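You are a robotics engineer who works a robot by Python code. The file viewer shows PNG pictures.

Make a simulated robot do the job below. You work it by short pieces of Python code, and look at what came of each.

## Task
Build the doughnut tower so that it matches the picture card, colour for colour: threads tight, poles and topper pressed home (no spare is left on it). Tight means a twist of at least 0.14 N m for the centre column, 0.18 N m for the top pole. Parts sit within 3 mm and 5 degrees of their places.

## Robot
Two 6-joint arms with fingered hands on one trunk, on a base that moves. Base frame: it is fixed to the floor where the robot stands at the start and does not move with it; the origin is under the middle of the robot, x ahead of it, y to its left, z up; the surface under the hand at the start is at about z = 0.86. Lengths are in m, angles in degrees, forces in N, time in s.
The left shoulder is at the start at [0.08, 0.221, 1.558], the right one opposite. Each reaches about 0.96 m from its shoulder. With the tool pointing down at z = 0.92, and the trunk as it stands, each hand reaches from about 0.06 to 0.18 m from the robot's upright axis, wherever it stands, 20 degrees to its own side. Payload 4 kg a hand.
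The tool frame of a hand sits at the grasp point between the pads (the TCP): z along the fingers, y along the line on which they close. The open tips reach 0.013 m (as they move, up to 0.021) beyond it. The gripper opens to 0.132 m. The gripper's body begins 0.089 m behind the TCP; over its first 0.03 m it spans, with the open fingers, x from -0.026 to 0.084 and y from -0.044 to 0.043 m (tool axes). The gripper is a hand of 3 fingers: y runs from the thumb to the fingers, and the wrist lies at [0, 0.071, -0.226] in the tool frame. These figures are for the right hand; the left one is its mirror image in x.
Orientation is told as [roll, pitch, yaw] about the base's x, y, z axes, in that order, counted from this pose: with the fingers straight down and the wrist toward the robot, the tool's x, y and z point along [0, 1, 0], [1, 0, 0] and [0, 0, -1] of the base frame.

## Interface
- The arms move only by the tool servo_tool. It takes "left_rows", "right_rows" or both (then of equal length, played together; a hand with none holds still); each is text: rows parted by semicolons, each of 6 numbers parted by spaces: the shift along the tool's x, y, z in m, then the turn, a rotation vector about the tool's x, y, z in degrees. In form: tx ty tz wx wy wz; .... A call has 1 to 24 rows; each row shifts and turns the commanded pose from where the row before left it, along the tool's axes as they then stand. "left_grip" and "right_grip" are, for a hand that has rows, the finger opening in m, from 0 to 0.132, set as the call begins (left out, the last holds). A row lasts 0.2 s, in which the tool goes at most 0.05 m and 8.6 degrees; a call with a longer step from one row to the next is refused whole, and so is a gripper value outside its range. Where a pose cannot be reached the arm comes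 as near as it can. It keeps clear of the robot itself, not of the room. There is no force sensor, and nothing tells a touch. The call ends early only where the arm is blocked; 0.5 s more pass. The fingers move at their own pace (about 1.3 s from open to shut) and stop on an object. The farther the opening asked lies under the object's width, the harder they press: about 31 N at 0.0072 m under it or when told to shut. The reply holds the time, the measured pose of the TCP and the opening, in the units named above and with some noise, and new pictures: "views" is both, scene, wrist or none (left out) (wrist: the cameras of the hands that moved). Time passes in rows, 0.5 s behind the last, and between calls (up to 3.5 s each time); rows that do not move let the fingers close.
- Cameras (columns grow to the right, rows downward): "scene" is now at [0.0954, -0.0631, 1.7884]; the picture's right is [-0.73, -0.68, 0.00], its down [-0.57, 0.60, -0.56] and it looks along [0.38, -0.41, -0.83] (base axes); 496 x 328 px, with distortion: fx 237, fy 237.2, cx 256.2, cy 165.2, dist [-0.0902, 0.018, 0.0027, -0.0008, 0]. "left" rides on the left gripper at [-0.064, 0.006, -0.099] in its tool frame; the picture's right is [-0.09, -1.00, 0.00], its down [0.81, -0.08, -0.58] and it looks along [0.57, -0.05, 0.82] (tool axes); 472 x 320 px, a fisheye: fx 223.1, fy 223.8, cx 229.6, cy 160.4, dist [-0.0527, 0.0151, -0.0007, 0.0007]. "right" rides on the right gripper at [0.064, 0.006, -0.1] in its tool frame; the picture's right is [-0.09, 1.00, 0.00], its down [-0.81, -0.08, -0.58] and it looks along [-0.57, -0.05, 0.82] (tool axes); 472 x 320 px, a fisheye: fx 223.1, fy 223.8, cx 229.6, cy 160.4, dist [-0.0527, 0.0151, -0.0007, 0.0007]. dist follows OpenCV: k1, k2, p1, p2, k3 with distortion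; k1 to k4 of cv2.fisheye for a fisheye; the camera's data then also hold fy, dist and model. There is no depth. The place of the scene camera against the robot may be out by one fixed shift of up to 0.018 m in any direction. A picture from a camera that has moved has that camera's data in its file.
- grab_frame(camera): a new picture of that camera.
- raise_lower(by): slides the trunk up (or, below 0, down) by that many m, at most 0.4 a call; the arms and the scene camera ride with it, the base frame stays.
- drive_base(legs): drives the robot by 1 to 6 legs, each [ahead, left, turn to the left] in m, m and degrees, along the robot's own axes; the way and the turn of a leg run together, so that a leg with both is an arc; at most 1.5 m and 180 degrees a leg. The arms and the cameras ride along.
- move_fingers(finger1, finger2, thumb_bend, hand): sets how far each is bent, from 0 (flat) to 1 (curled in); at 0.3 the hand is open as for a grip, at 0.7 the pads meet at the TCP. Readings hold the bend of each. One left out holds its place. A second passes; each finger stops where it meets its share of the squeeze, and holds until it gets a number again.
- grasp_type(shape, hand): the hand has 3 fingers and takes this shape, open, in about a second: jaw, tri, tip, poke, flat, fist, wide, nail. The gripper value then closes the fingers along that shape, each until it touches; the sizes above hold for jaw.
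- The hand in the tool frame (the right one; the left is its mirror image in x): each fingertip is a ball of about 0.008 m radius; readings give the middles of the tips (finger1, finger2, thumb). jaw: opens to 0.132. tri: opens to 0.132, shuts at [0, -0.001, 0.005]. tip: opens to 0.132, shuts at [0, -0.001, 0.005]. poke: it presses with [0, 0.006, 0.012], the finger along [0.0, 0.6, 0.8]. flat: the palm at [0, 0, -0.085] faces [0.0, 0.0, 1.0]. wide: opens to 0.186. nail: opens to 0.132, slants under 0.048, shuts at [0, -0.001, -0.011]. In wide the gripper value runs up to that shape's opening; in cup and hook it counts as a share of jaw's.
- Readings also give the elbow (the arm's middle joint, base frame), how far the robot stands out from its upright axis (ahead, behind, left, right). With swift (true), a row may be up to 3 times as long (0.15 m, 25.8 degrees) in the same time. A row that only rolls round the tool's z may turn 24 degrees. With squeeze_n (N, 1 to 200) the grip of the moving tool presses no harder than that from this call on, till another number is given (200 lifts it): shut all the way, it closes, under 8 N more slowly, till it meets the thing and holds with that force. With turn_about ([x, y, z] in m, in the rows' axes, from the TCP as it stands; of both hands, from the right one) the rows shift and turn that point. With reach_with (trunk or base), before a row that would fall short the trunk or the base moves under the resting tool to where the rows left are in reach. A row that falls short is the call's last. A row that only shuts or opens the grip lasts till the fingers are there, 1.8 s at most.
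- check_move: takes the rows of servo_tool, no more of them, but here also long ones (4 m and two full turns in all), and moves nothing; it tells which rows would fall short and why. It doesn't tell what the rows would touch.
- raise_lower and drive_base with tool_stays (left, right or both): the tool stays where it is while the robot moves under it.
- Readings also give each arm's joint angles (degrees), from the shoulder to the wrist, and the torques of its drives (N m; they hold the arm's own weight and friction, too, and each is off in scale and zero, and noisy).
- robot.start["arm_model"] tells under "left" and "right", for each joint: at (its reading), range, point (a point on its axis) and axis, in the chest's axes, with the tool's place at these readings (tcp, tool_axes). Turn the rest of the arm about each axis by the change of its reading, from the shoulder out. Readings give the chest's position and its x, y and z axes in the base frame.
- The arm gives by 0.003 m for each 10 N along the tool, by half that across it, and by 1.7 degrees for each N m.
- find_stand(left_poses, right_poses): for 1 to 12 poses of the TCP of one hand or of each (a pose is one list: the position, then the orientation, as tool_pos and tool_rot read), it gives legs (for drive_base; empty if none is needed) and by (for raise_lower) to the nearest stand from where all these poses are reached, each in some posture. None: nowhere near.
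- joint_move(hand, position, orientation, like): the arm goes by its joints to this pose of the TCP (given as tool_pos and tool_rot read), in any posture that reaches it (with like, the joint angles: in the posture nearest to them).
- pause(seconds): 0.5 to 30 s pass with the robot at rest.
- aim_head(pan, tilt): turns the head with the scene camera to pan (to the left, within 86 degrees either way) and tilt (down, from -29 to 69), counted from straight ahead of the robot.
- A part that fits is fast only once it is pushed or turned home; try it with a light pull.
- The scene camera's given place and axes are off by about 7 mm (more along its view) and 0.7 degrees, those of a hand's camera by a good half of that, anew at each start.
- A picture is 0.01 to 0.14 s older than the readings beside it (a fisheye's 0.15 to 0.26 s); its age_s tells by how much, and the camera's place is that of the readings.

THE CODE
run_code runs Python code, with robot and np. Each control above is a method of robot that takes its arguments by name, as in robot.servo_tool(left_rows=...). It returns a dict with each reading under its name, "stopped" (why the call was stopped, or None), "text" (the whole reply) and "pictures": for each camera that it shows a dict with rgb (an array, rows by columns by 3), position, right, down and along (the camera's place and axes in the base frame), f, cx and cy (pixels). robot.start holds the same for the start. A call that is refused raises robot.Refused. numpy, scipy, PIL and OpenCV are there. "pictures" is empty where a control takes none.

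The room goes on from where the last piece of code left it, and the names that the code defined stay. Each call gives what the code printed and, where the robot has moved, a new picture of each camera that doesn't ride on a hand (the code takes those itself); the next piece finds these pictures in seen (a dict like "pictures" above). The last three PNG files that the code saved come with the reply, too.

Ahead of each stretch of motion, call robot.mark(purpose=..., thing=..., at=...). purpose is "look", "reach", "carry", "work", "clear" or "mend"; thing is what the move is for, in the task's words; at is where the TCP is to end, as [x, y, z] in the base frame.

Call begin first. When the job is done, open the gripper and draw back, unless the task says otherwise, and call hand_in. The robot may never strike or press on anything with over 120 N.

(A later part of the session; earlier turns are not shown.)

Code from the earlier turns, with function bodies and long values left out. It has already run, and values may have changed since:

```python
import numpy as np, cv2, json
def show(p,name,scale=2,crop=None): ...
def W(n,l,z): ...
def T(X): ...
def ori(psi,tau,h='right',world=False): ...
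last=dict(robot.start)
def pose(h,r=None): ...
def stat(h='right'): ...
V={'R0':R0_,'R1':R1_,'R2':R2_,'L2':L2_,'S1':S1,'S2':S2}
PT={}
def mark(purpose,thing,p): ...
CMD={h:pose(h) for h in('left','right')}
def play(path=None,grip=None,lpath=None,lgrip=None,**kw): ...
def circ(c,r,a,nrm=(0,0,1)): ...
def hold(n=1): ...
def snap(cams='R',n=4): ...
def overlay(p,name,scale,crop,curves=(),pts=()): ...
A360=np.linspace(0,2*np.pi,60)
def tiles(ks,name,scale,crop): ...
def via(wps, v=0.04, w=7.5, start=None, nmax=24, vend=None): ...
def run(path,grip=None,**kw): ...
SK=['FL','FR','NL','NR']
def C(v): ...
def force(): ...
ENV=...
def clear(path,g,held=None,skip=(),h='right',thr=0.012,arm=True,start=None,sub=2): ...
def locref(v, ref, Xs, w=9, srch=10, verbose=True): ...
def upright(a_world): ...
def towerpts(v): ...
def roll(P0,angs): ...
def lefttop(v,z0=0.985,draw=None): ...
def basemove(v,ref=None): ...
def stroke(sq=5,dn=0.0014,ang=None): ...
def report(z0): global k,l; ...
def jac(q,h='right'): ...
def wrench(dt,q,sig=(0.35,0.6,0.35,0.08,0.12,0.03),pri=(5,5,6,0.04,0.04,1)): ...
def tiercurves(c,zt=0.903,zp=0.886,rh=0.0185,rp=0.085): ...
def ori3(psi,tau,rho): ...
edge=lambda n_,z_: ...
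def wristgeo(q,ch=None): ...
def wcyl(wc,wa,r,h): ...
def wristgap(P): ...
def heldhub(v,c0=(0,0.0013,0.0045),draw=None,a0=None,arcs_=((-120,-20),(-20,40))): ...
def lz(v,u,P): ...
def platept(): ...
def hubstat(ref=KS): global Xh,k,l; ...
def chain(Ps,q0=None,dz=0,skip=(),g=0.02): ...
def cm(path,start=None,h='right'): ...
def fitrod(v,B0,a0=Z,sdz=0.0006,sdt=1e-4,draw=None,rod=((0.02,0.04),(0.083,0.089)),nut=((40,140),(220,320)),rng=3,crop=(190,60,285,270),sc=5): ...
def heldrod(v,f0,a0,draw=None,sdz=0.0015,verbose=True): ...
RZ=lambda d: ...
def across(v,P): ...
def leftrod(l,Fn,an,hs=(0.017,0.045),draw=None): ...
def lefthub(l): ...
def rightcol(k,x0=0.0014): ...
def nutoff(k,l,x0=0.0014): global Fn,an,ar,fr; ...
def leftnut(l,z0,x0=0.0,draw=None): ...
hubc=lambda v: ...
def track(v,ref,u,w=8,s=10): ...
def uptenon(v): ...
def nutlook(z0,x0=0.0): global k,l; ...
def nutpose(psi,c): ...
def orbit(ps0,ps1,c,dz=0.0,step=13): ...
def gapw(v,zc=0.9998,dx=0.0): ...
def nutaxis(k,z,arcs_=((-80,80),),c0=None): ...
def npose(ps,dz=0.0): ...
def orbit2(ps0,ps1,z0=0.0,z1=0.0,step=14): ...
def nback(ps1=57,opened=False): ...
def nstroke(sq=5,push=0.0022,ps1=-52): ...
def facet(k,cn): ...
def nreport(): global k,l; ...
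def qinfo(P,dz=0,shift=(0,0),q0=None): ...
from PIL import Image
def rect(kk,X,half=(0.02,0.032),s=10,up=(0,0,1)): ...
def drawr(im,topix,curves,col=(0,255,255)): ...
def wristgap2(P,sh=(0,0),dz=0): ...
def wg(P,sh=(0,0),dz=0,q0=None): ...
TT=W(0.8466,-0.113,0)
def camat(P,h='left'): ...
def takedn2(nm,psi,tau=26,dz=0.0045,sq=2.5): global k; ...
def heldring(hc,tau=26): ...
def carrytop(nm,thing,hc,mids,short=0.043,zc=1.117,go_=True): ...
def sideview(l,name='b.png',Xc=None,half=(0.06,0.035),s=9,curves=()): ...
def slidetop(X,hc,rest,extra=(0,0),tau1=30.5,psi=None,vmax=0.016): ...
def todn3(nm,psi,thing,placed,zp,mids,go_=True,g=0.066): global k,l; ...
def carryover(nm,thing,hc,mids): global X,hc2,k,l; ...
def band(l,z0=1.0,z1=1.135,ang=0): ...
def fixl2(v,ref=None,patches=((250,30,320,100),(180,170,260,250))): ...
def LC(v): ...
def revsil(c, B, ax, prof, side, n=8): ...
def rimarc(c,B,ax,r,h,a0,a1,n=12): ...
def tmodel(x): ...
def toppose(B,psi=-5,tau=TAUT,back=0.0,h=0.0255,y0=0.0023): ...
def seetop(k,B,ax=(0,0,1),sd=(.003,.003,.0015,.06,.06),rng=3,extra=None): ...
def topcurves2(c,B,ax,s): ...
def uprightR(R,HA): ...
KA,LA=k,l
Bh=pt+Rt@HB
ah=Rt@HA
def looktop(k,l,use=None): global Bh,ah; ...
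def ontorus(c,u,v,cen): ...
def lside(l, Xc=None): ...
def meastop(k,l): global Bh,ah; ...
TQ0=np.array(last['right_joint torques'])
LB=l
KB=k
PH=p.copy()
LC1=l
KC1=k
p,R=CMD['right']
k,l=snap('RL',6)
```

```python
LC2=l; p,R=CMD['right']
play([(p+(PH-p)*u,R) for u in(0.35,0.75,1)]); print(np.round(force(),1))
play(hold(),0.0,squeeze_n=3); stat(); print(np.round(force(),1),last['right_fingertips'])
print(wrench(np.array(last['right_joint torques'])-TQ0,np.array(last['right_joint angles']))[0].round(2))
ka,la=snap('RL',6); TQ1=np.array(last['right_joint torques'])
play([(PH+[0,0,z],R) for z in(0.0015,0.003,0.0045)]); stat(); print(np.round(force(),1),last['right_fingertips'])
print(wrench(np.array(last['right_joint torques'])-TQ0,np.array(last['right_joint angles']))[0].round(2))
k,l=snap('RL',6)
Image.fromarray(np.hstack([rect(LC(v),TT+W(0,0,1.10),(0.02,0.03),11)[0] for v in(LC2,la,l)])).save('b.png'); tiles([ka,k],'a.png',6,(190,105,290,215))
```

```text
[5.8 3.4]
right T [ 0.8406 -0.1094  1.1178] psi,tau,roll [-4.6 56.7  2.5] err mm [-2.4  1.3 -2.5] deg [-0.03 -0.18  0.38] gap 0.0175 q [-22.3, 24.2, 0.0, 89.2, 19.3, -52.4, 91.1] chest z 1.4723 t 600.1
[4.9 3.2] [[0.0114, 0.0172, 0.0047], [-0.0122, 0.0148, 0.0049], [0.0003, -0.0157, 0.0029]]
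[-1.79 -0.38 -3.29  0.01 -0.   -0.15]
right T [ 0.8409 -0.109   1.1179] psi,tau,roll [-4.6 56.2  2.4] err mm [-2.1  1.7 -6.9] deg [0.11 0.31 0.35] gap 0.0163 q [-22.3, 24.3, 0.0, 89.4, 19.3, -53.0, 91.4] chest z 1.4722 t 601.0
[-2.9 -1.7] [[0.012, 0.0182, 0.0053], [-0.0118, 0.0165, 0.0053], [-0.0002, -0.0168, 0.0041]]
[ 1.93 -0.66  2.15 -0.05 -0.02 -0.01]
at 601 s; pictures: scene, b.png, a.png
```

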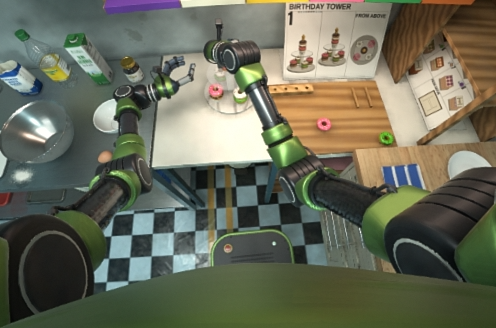

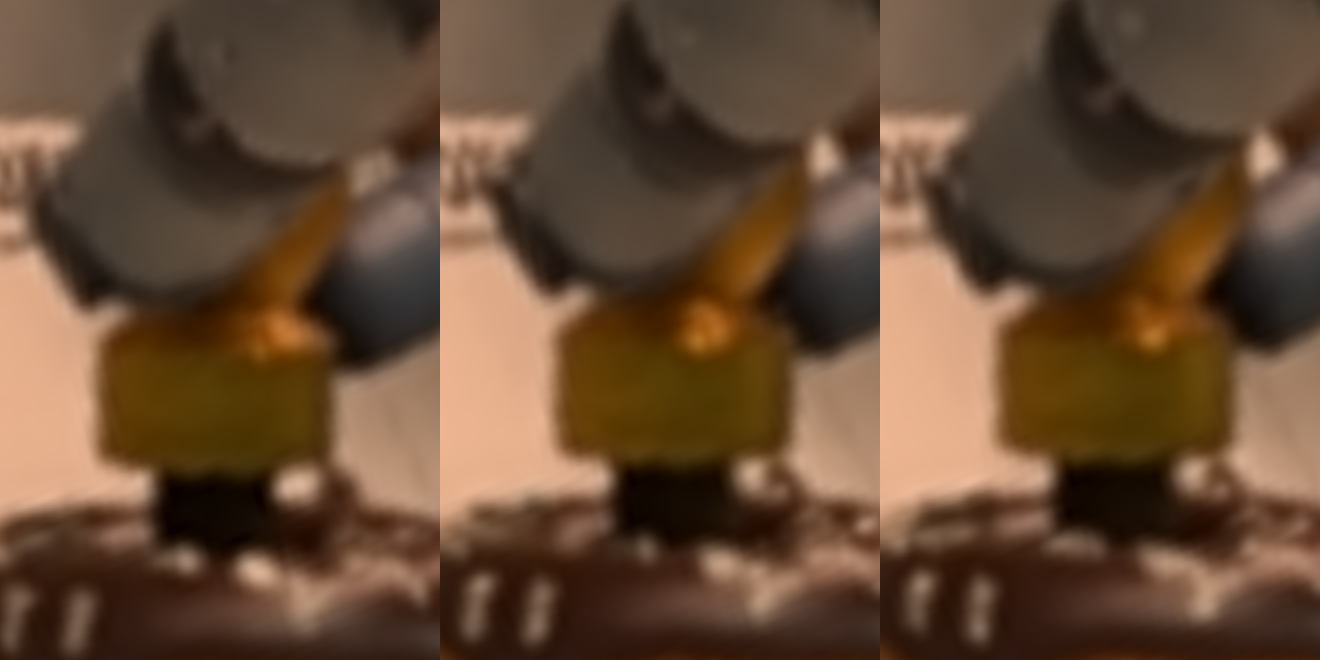

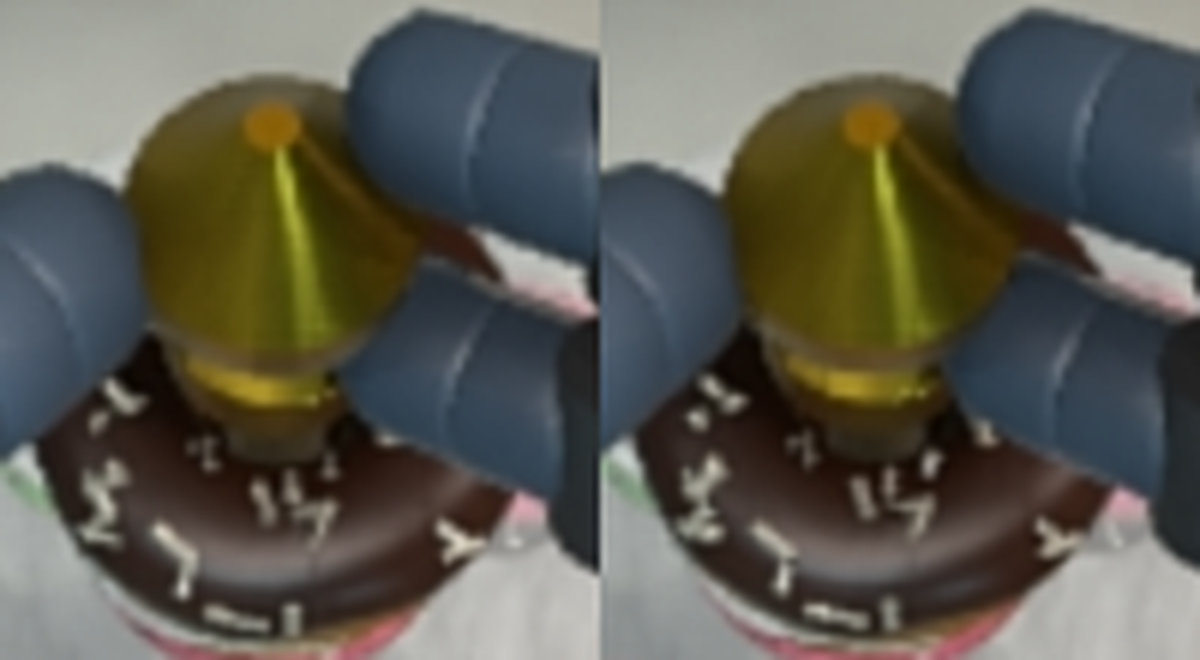

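```python
kb,lb=k,l
play([(PH+[0,0,z],R) for z in(0.0056,0.0065)]); stat(); print(np.round(force(),1),last['right_fingertips'])
print(wrench(np.array(last['right_joint torques'])-TQ0,np.array(last['right_joint angles']))[0].round(2))
k,l=snap('RL',6)
Image.fromarray(np.hstack([rect(LC(v),TT+W(0,0,1.10),(0.02,0.03),11)[0] for v in(la,lb,l)])).save('b.png'); tiles([kb,k],'a.png',6,(190,105,290,215))
```

```text
right T [ 0.8414 -0.1096  1.1238] psi,tau,roll [-4.6 56.5  2.2] err mm [-1.6  1.1 -3. ] deg [ 0.28 -0.01  0.37] gap 0.0171 q [-22.3, 24.5, 0.0, 89.7, 19.2, -53.3, 91.5] chest z 1.4723 t 602.0
[0.4 1.3] [[0.0125, 0.0173, 0.0051], [-0.0118, 0.0165, 0.0053], [-0.0002, -0.0168, 0.0041]]
[ 2.46  0.85 -1.31 -0.   -0.    0.03]
at 602 s; pictures: scene, b.png, a.png
```

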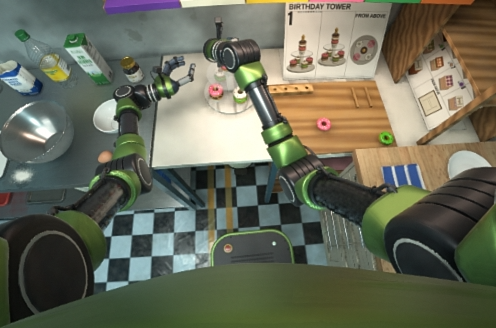

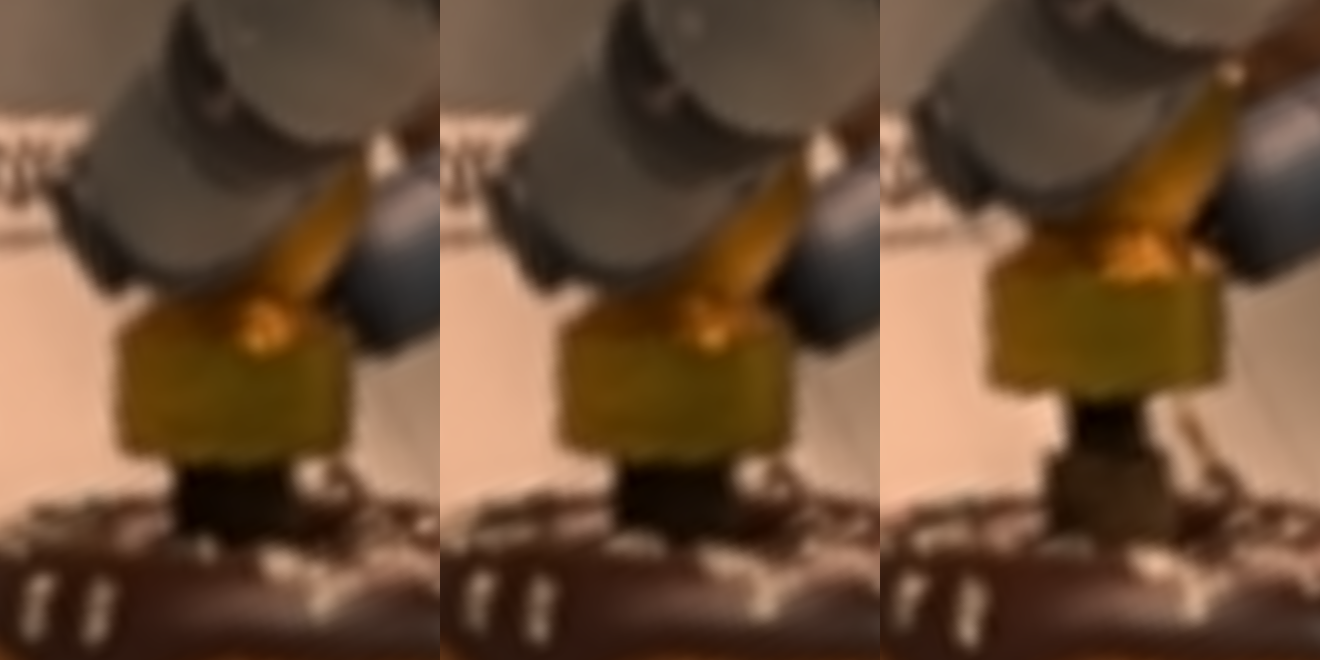

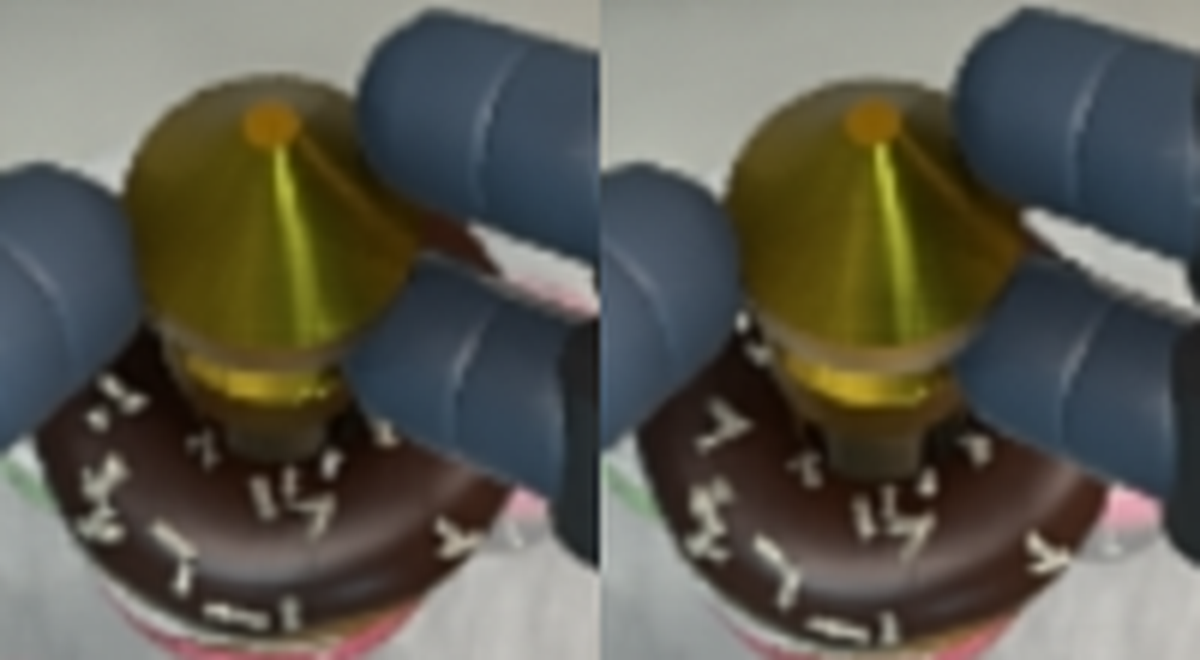

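```python
p,R=CMD['right']; mark('mend','topper',pose('right')[0]+[0,0,0.006])
play([(p+[0,0,z],R) for z in(0.003,0.0065)],0.0,squeeze_n=5); stat(); print(np.round(force(),1),last['right_fingertips'])
k,l=snap('RL',6); meastop(k,l); B,ax=seetop(k,Bh,ah)
```

```text
right T [ 0.8411 -0.1101  1.1297] psi,tau,roll [-4.6 56.5  2.4] err mm [-1.9  0.6 -3.6] deg [0.08 0.01 0.37] gap 0.017 q [-22.3, 24.9, 0.0, 90.2, 19.0, -54.2, 91.9] chest z 1.4723 t 602.9
[-0.5  0.2] [[0.0122, 0.018, 0.0053], [-0.0121, 0.017, 0.0051], [0.0001, -0.016, 0.0037]]
R272 view corr mm [ 0.7 -0.  -2.9] [-0.    0.    0.02] scores [0.91, 0.8, 0.75, 0.9, 0.81, 0.88, 0.85] res [ 0.1 -0.2  0.1  0.  -0.2 -0.3 -0.1  0.4  0.2  0.1  0.4  0.3 -0.8 -0.3]
tenon - topper by sprinkles [-0.6 -0.1  2.1]
base [ 0.8478 -0.1131  1.0964] tilt [ 1.5 -1.1] [0.53, 0.43, 0.13, 0.39, 0.33] bulb in tool [0.6 3.  7.1]
at 603 s; pictures: scene, a.png, b.png
```

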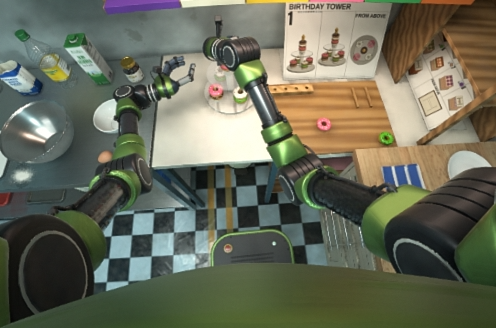

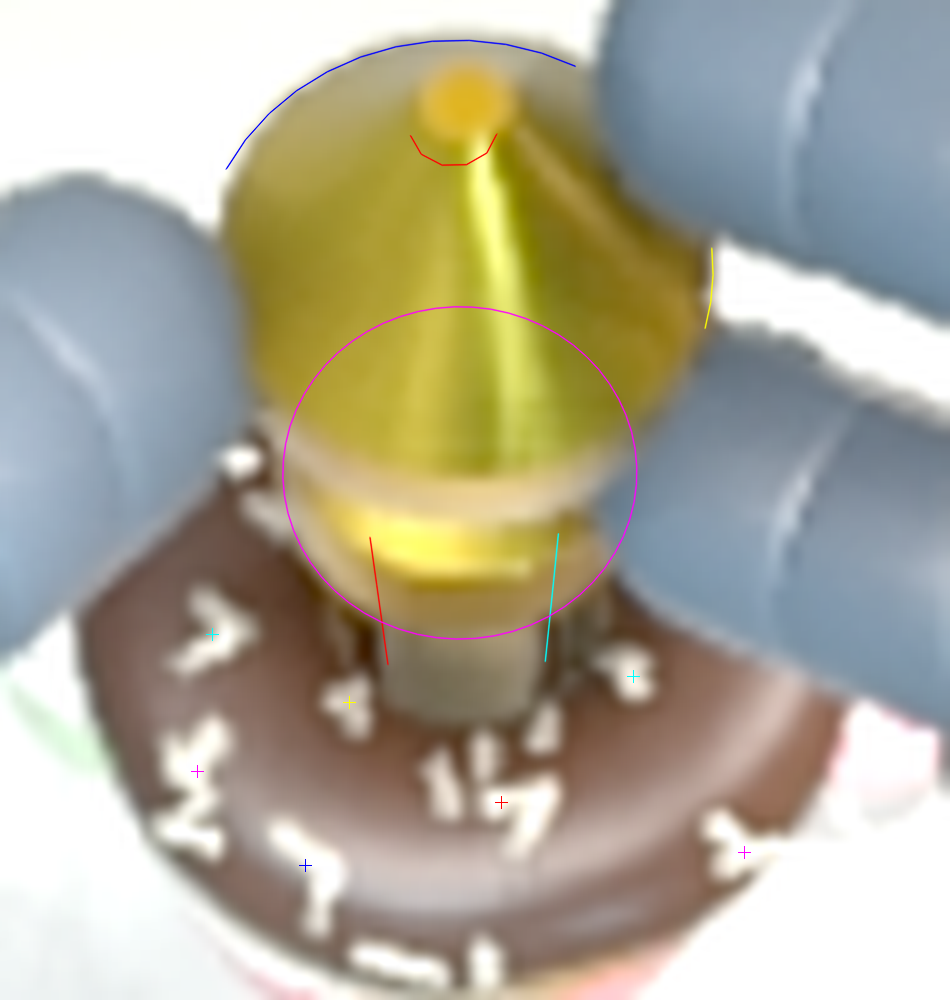

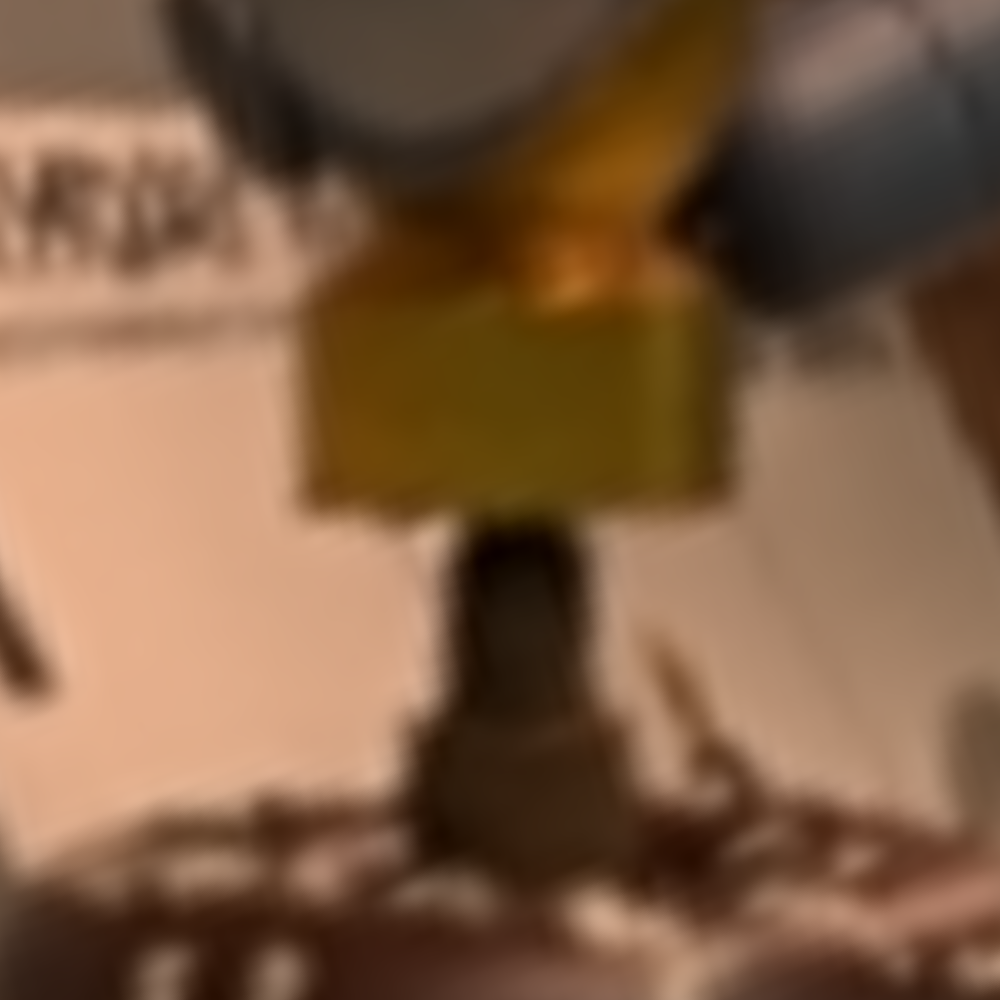

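```python
p,R=CMD['right']
play([(p+[0,0,z],R) for z in(0.003,0.003,0.0005,-0.002,-0.0045)]); stat(); print(np.round(force(),1),last['right_fingertips'])
k,l=snap('RL',6); meastop(k,l)
```

```text
right T [ 0.8422 -0.1099  1.1237] psi,tau,roll [-4.6 56.5  2.4] err mm [-0.8  0.8 -5.1] deg [0.08 0.01 0.37] gap 0.017 q [-22.2, 24.6, 0.0, 89.8, 19.2, -53.5, 91.6] chest z 1.4723 t 604.3
[0.8 1.3] [[0.0122, 0.018, 0.0053], [-0.0121, 0.017, 0.0051], [0.0001, -0.016, 0.0037]]
R273 view corr mm [ 0.7 -0.6 -2.4] [0.   0.01 0.04] scores [0.92, 0.79, 0.77, 0.86, 0.71, 0.89, 0.82] res [ 0.2 -0.4  0.1 -0.1 -0.2  0.  -0.1  0.2  0.4  0.2 -0.9 -0. ]
tenon - topper by sprinkles [-1.   0.3  6.4]
at 604 s; pictures: scene, a.png, b.png
```

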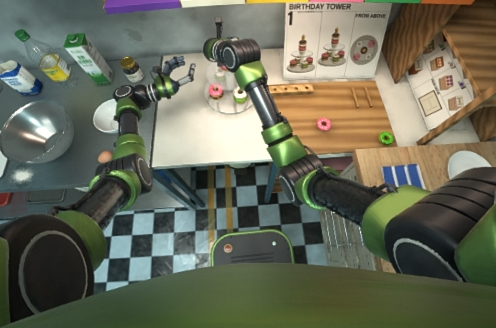

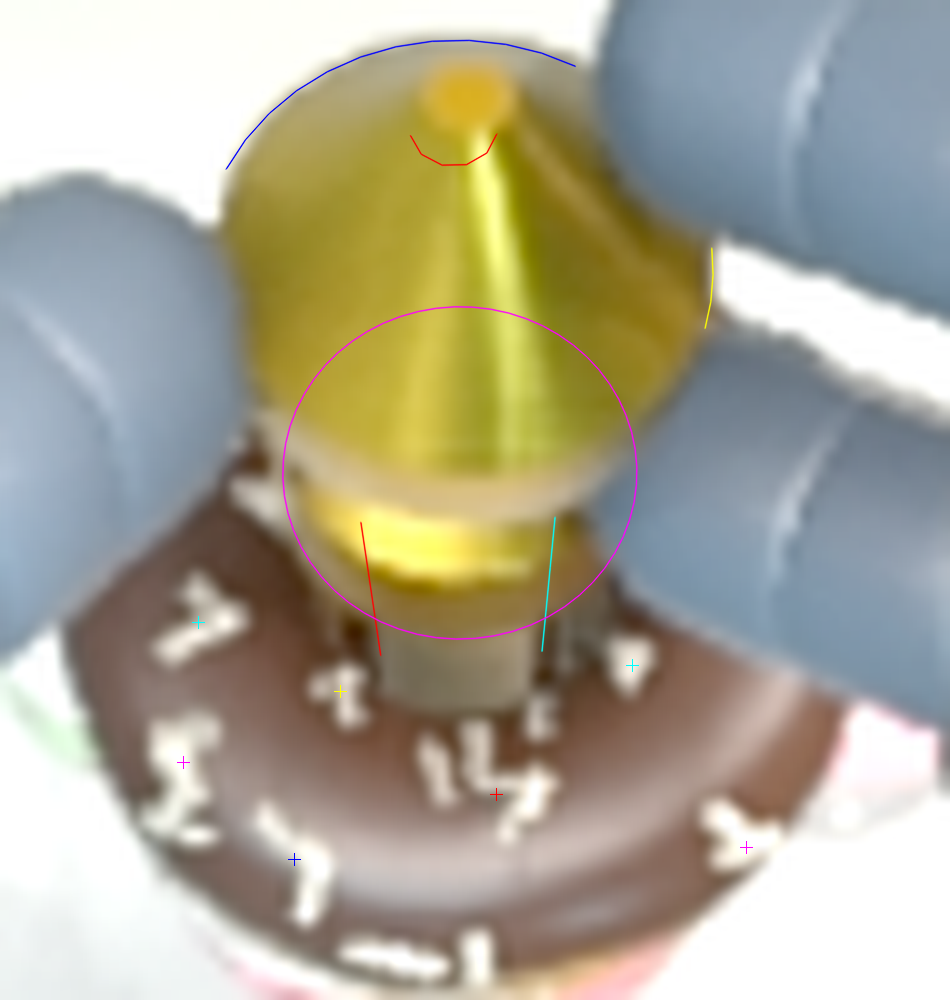

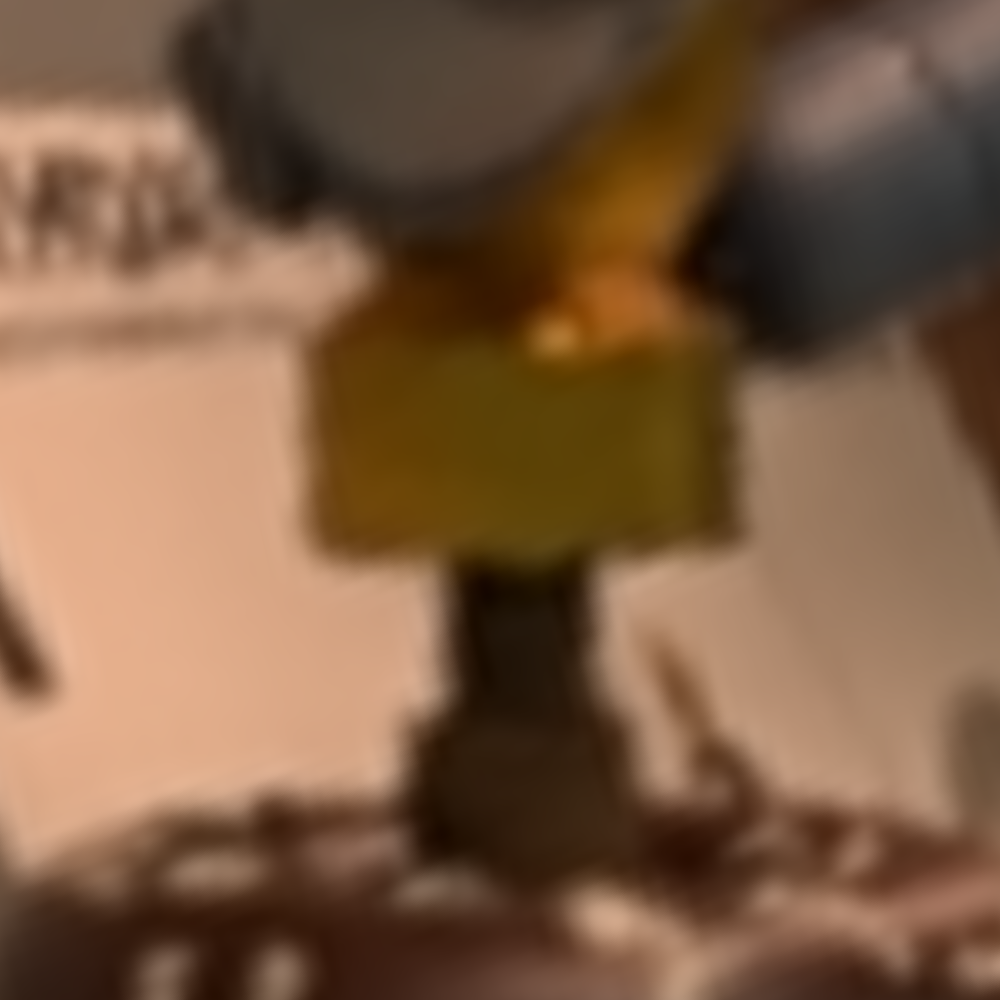

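```python
p,R=CMD['right']; mark('work','topper',pose('right')[0]-[0,0,0.008])
play([(p+[0,0,-0.009*u],R) for u in(0.3,0.65,1)]); print(np.round(force(),1)); PH=CMD['right'][0].copy(); l0=snap('L',6)
play([(PH+W(0.0008*u,0,-0.014*u),R) for u in(0,0.15,0.35,0.6,0.85,1)],0.0,squeeze_n=22); stat(); print(np.round(force(),1),last['right_fingertips'])
k,l=snap('RL',6); LC2=l
Image.fromarray(np.hstack([rect(LC(v),TT+W(0,0,1.10),(0.02,0.03),11)[0] for v in(la,l0,l)])).save('b.png'); show(V[k],'a.png',6,(190,105,290,215))
```

```text
[3.6 4. ]
right T [ 0.8424 -0.1102  1.1166] psi,tau,roll [-4.7 57.7  2.4] err mm [-1.4  0.5 10.8] deg [-0.02 -1.19  0.32] gap 0.0187 q [-22.4, 24.3, 0.0, 87.9, 19.3, -50.6, 90.3] chest z 1.4728 t 606.9
[21.4 18.6] [[0.0124, 0.0164, 0.0039], [-0.0122, 0.0146, 0.004], [0.0001, -0.0143, 0.0018]]
at 607 s; pictures: scene, b.png, a.png
```

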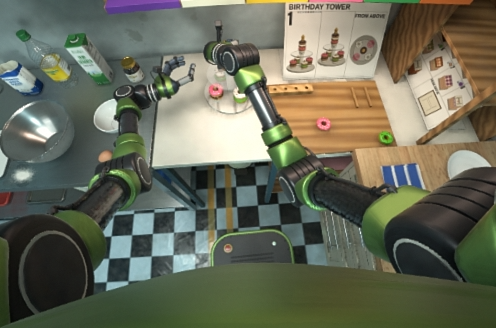

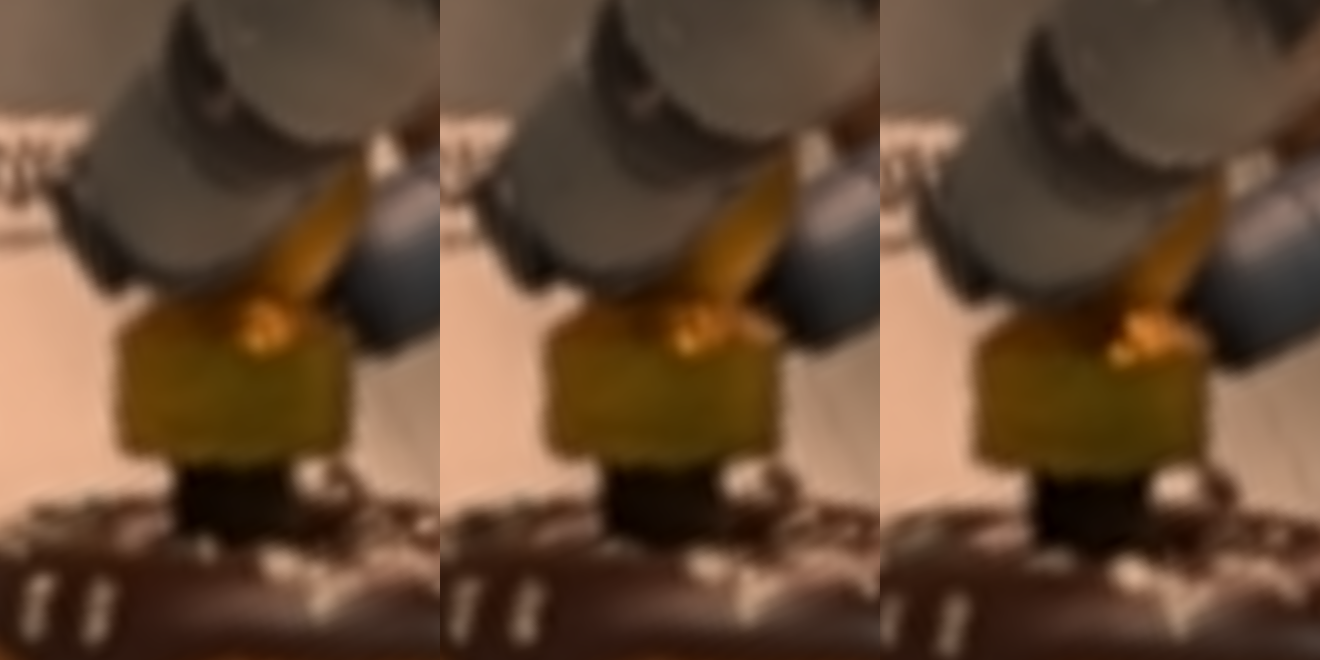

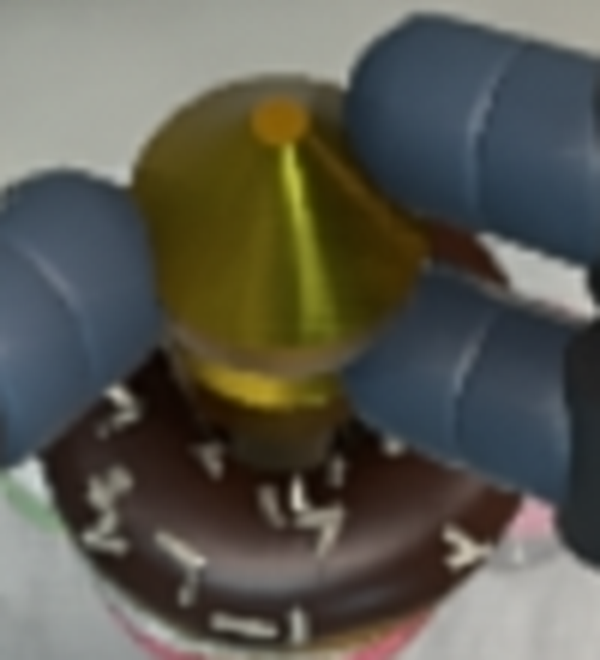

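```python
p,R=CMD['right']
play([(p+(PH-p)*u,R) for u in(0.35,0.75,1)]); f0=np.mean(force())
play(hold(),0.0,squeeze_n=3); stat(); f1=np.mean(force()); print(round(f0,1),round(f1,1),last['right_fingertips'])
ka,la2=snap('RL',6)
dz=float(np.clip((0.5*(f0+f1)+1.8)/1.4,0.002*1000,4.4))/1000; print(dz)
play([(PH+[0,0,dz*u],R) for u in(0.4,0.75,1)]); stat(); print(np.round(force(),1),last['right_fingertips'])
print(wrench(np.array(last['right_joint torques'])-TQ0,np.array(last['right_joint angles']))[0].round(2))
k,l=snap('RL',6)
Image.fromarray(np.hstack([rect(LC(v),TT+W(0,0,1.10),(0.02,0.03),11)[0] for v in(la,la2,l)])).save('b.png'); tiles([ka,k],'a.png',6,(190,105,290,215))
```

```text
right T [ 0.8417 -0.1094  1.1177] psi,tau,roll [-4.7 56.7  2.4] err mm [-1.3  1.3 -2.1] deg [ 0.06 -0.19  0.28] gap 0.0173 q [-22.3, 24.3, 0.0, 88.9, 19.3, -52.4, 91.1] chest z 1.4723 t 608.6
3.9 3.5 [[0.0121, 0.0163, 0.0051], [-0.0118, 0.0162, 0.0053], [0.0006, -0.0144, 0.0027]]
0.0039362054586133165
right T [ 0.8415 -0.1093  1.1173] psi,tau,roll [-4.6 56.4  2.5] err mm [-1.5  1.4 -6.5] deg [-0.01  0.12  0.36] gap 0.0175 q [-22.3, 24.4, 0.0, 89.2, 19.2, -52.8, 91.4] chest z 1.4716 t 609.6
[-2.6 -0.1] [[0.0125, 0.0185, 0.0053], [-0.0118, 0.0162, 0.0053], [0.0002, -0.0146, 0.0036]]
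[ 3.52  0.17  0.36 -0.03 -0.01 -0.04]
at 610 s; pictures: scene, b.png, a.png
```

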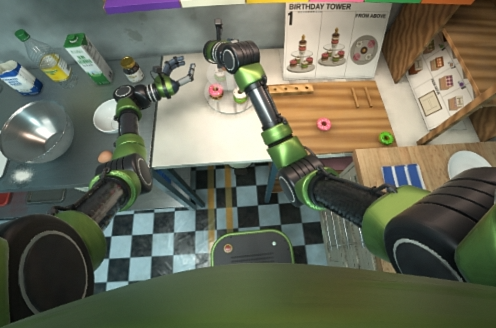

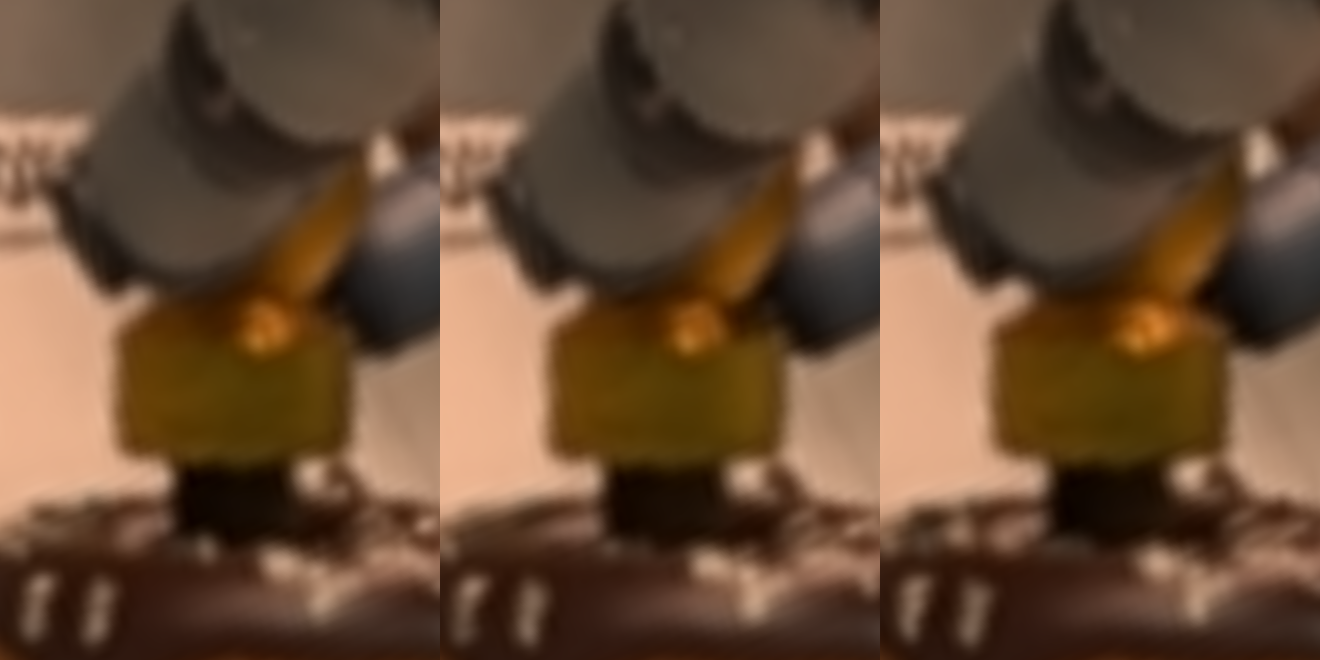

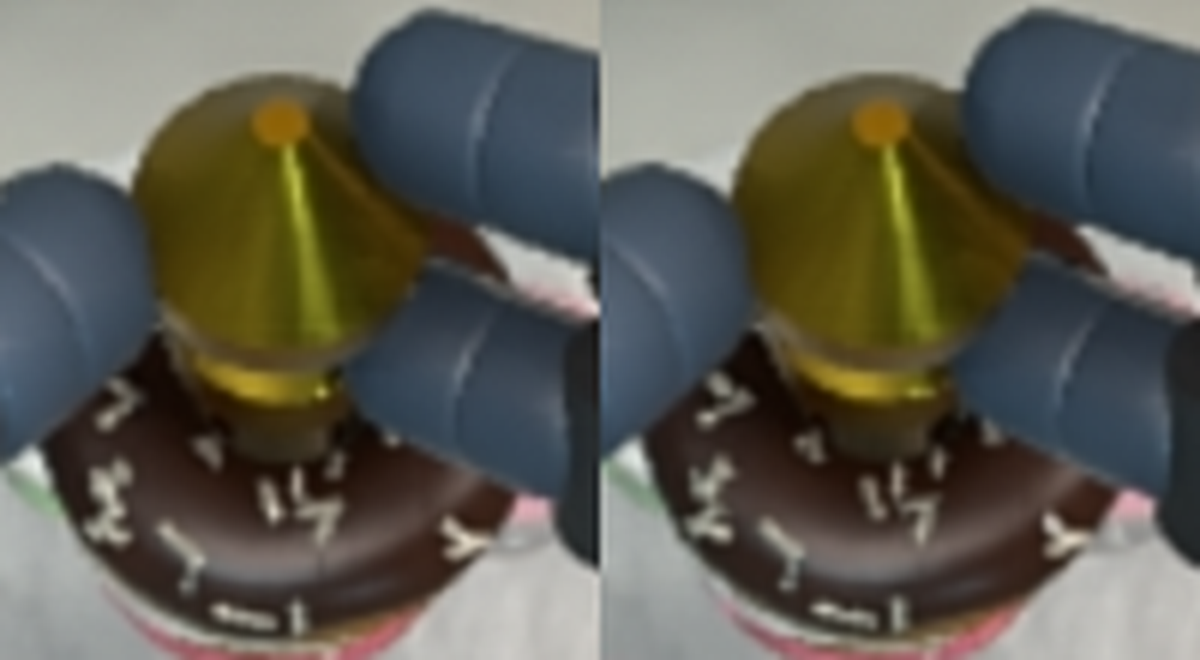

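```python
play([(PH+[0,0,z],R) for z in(0.002,0.0008)]); print(np.round(force(),1))
mark('clear','topper',W(0.70,-0.16,1.13))
play(hold(),0.05,squeeze_n=8); stat(); print(last['right_fingertips'])
k,l=snap('RL',6)
Image.fromarray(np.hstack([rect(LC(v),TT+W(0,0,1.10),(0.025,0.04),11)[0] for v in(la2,l)])).save('b.png'); show(V[k],'a.png',5,(160,85,320,225))
```

```text
[-1.2  0.1]
right T [ 0.8438 -0.1072  1.1168] psi,tau,roll [-4.6 56.5  2.4] err mm [ 0.8  3.5 -3.8] deg [0.08 0.01 0.37] gap 0.05 q [-22.3, 24.4, 0.0, 88.7, 19.4, -52.3, 91.1] chest z 1.4717 t 611.5
[[0.0113, 0.0325, 0.0049], [-0.0123, 0.0329, 0.0057], [0.0, -0.0342, 0.0039]]
at 612 s; pictures: scene, b.png, a.png
```

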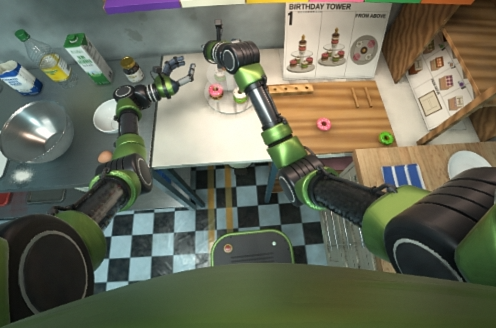

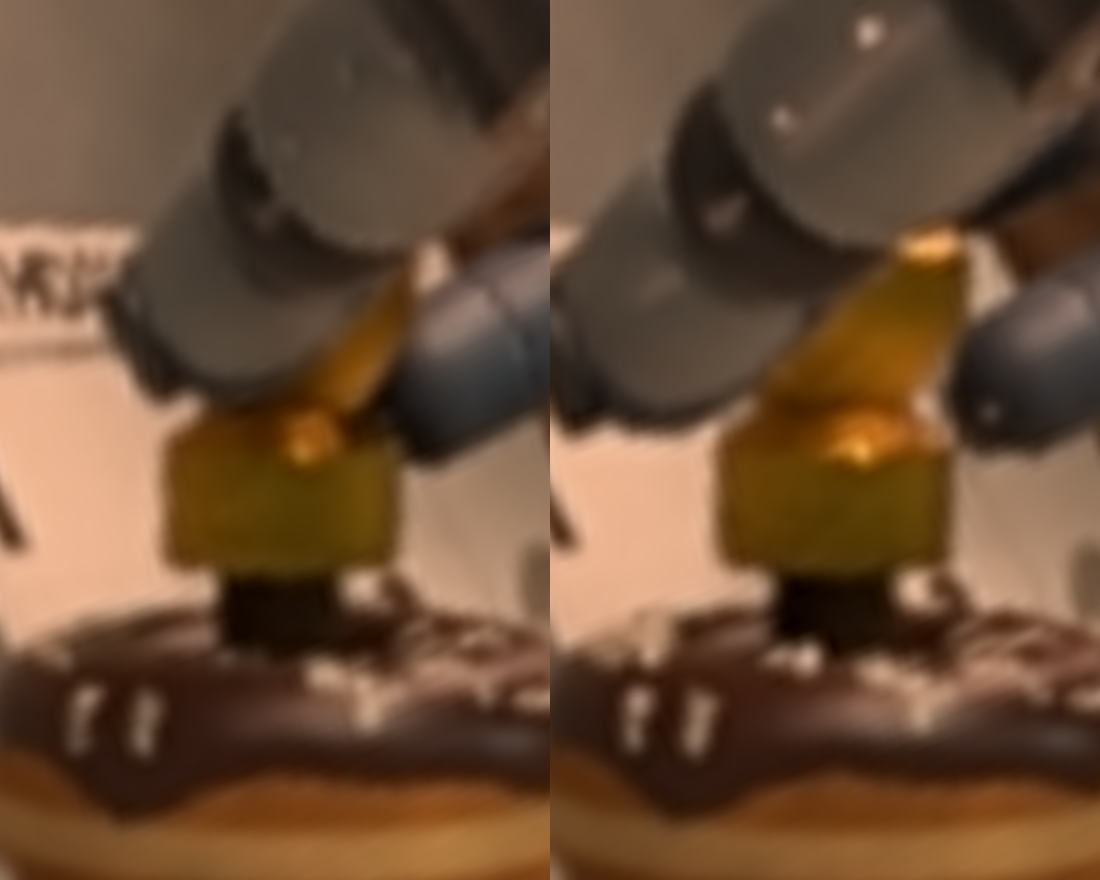

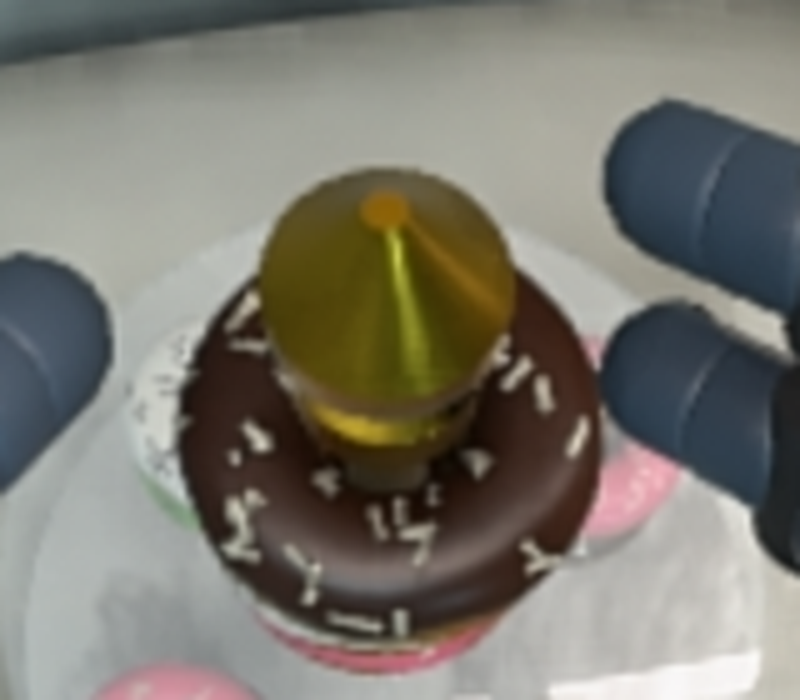

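```python
ENV['topper']=('cyl',tuple(T(TT)[:2]),0.0125,1.088,1.131)
p,R=CMD['right']; pe=W(0.70,-0.16,1.075); Re=ori(5,72)
path=via([(p+W(-0.04,0,0.004),R),(pe,Re)])
b=clear(path,0.05,thr=0.03,sub=3); t=cm(path); print(t[:30]); assert min(v[0] for v in b.values())>0.004 and t.startswith('every')
mark('clear','topper',pe); run(path); stat()
k,l,s=snap('RLS',6)
show(V[k],'a.png',3,(60,0,400,250))
im,tp=rect(LC(l),TT+[0,0,1.06],(0.05,0.085),6); Image.fromarray(im).save('b.png')
show(V[s],'c.png',4,(170,0,420,165))
```

```text
rows 6 near: topper 10mm(0,finger), shelf 21mm(0,camera), T2 21mm(0,finger), toppole 21mm(0,finger) q_end [-18.  -5. 110.  46. -39.  57.]
every row is in reach
right fi
right T [ 0.6985 -0.1606  1.0709] psi,tau,roll [ 5.2 72.  -0.3] err mm [-1.5 -0.6 -4.1] deg [0.3  0.03 0.2 ] gap 0.0503 q [-18.4, -6.0, 0.0, 110.1, 46.2, -39.1, 55.9] chest z 1.4718 t 614.0
at 614 s; pictures: scene, a.png, b.png, c.png
```

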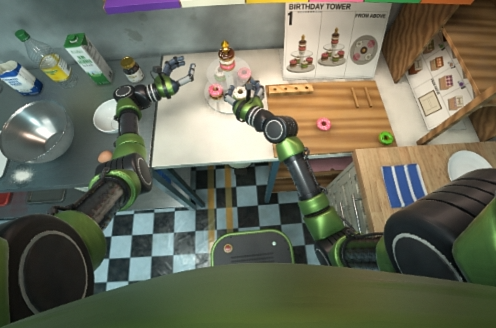

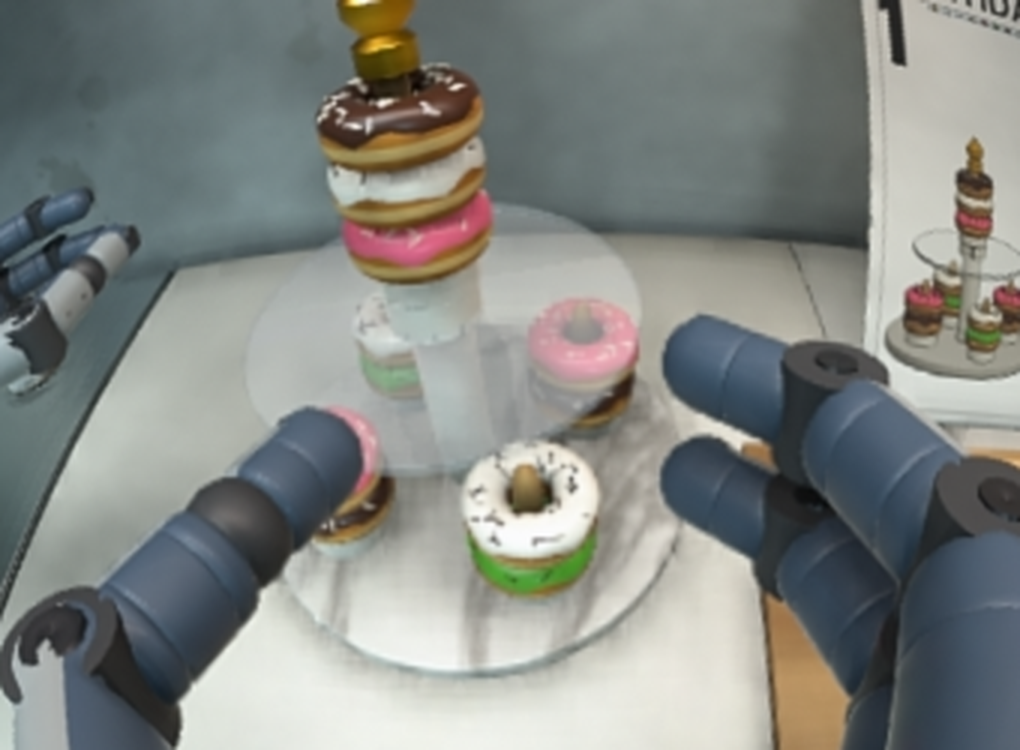

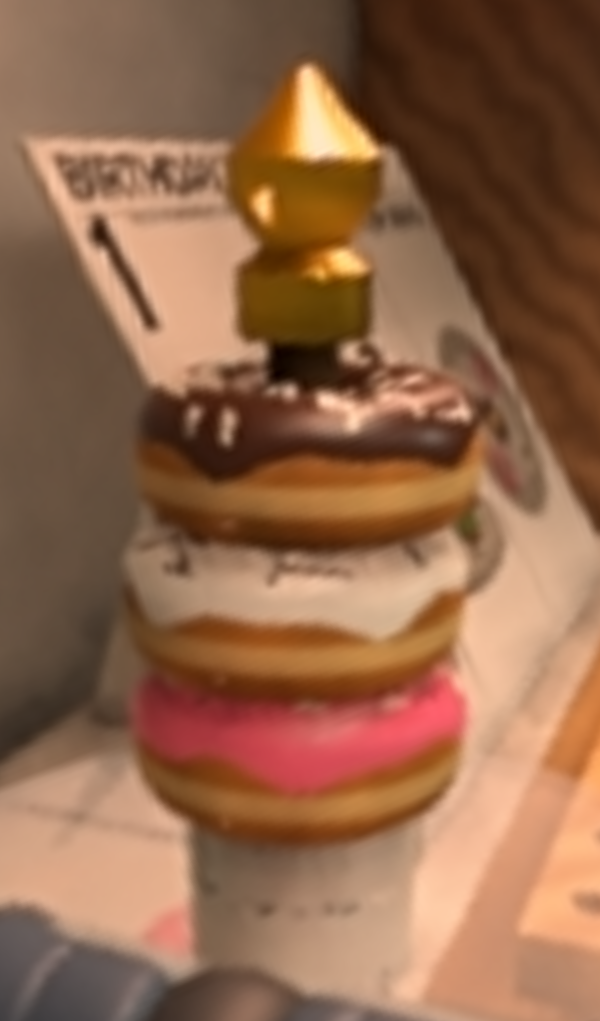

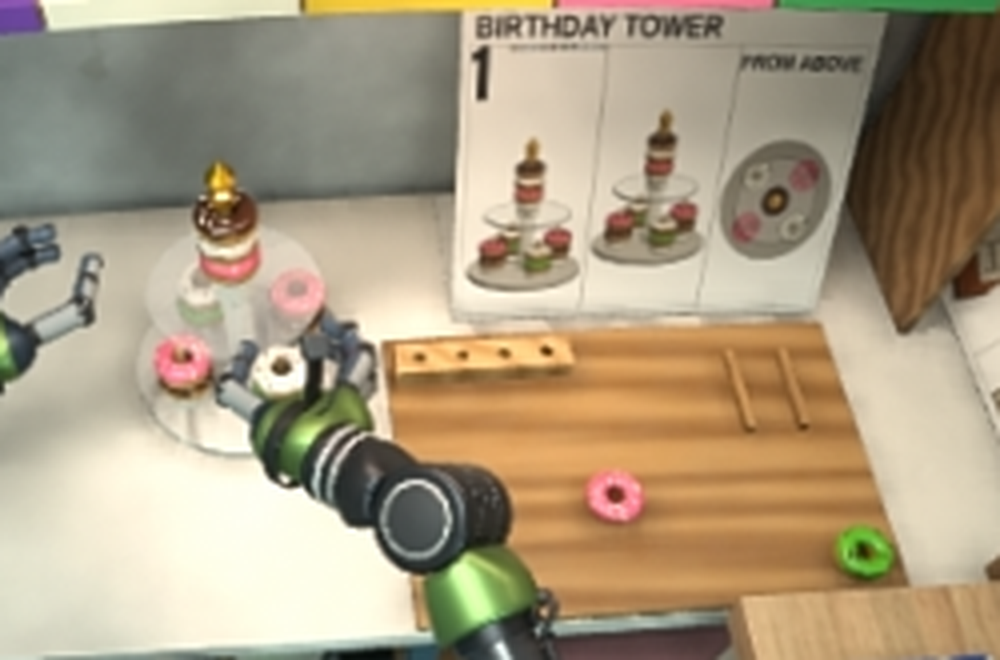

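```python
im,tp=rect(k,TT+[0,0,1.05],(0.05,0.06),7); drawr(im,tp,[np.array([TT+[0,0,0.98],TT+[0,0,1.11]])]); Image.fromarray(im).save('a.png')
show(V[k],'b.png',8,(335,30,440,140))
locref(k,KA,[PT[n_]+[0,0,0.05] for n_ in('NR',)],verbose=False) if False else None
overlay(C(k),'c.png',4,(120,50,320,240),[circ(PT['CEN']*[1,1,0]+[0,0,0.875],0.112,A360)]+[(PT[n_]+[0,0,0.062])[None] for n_ in SK]+[circ(TT+[0,0,0.984],0.0855,A360)])
```

```text
at 614 s; pictures: a.png, b.png, c.png
```

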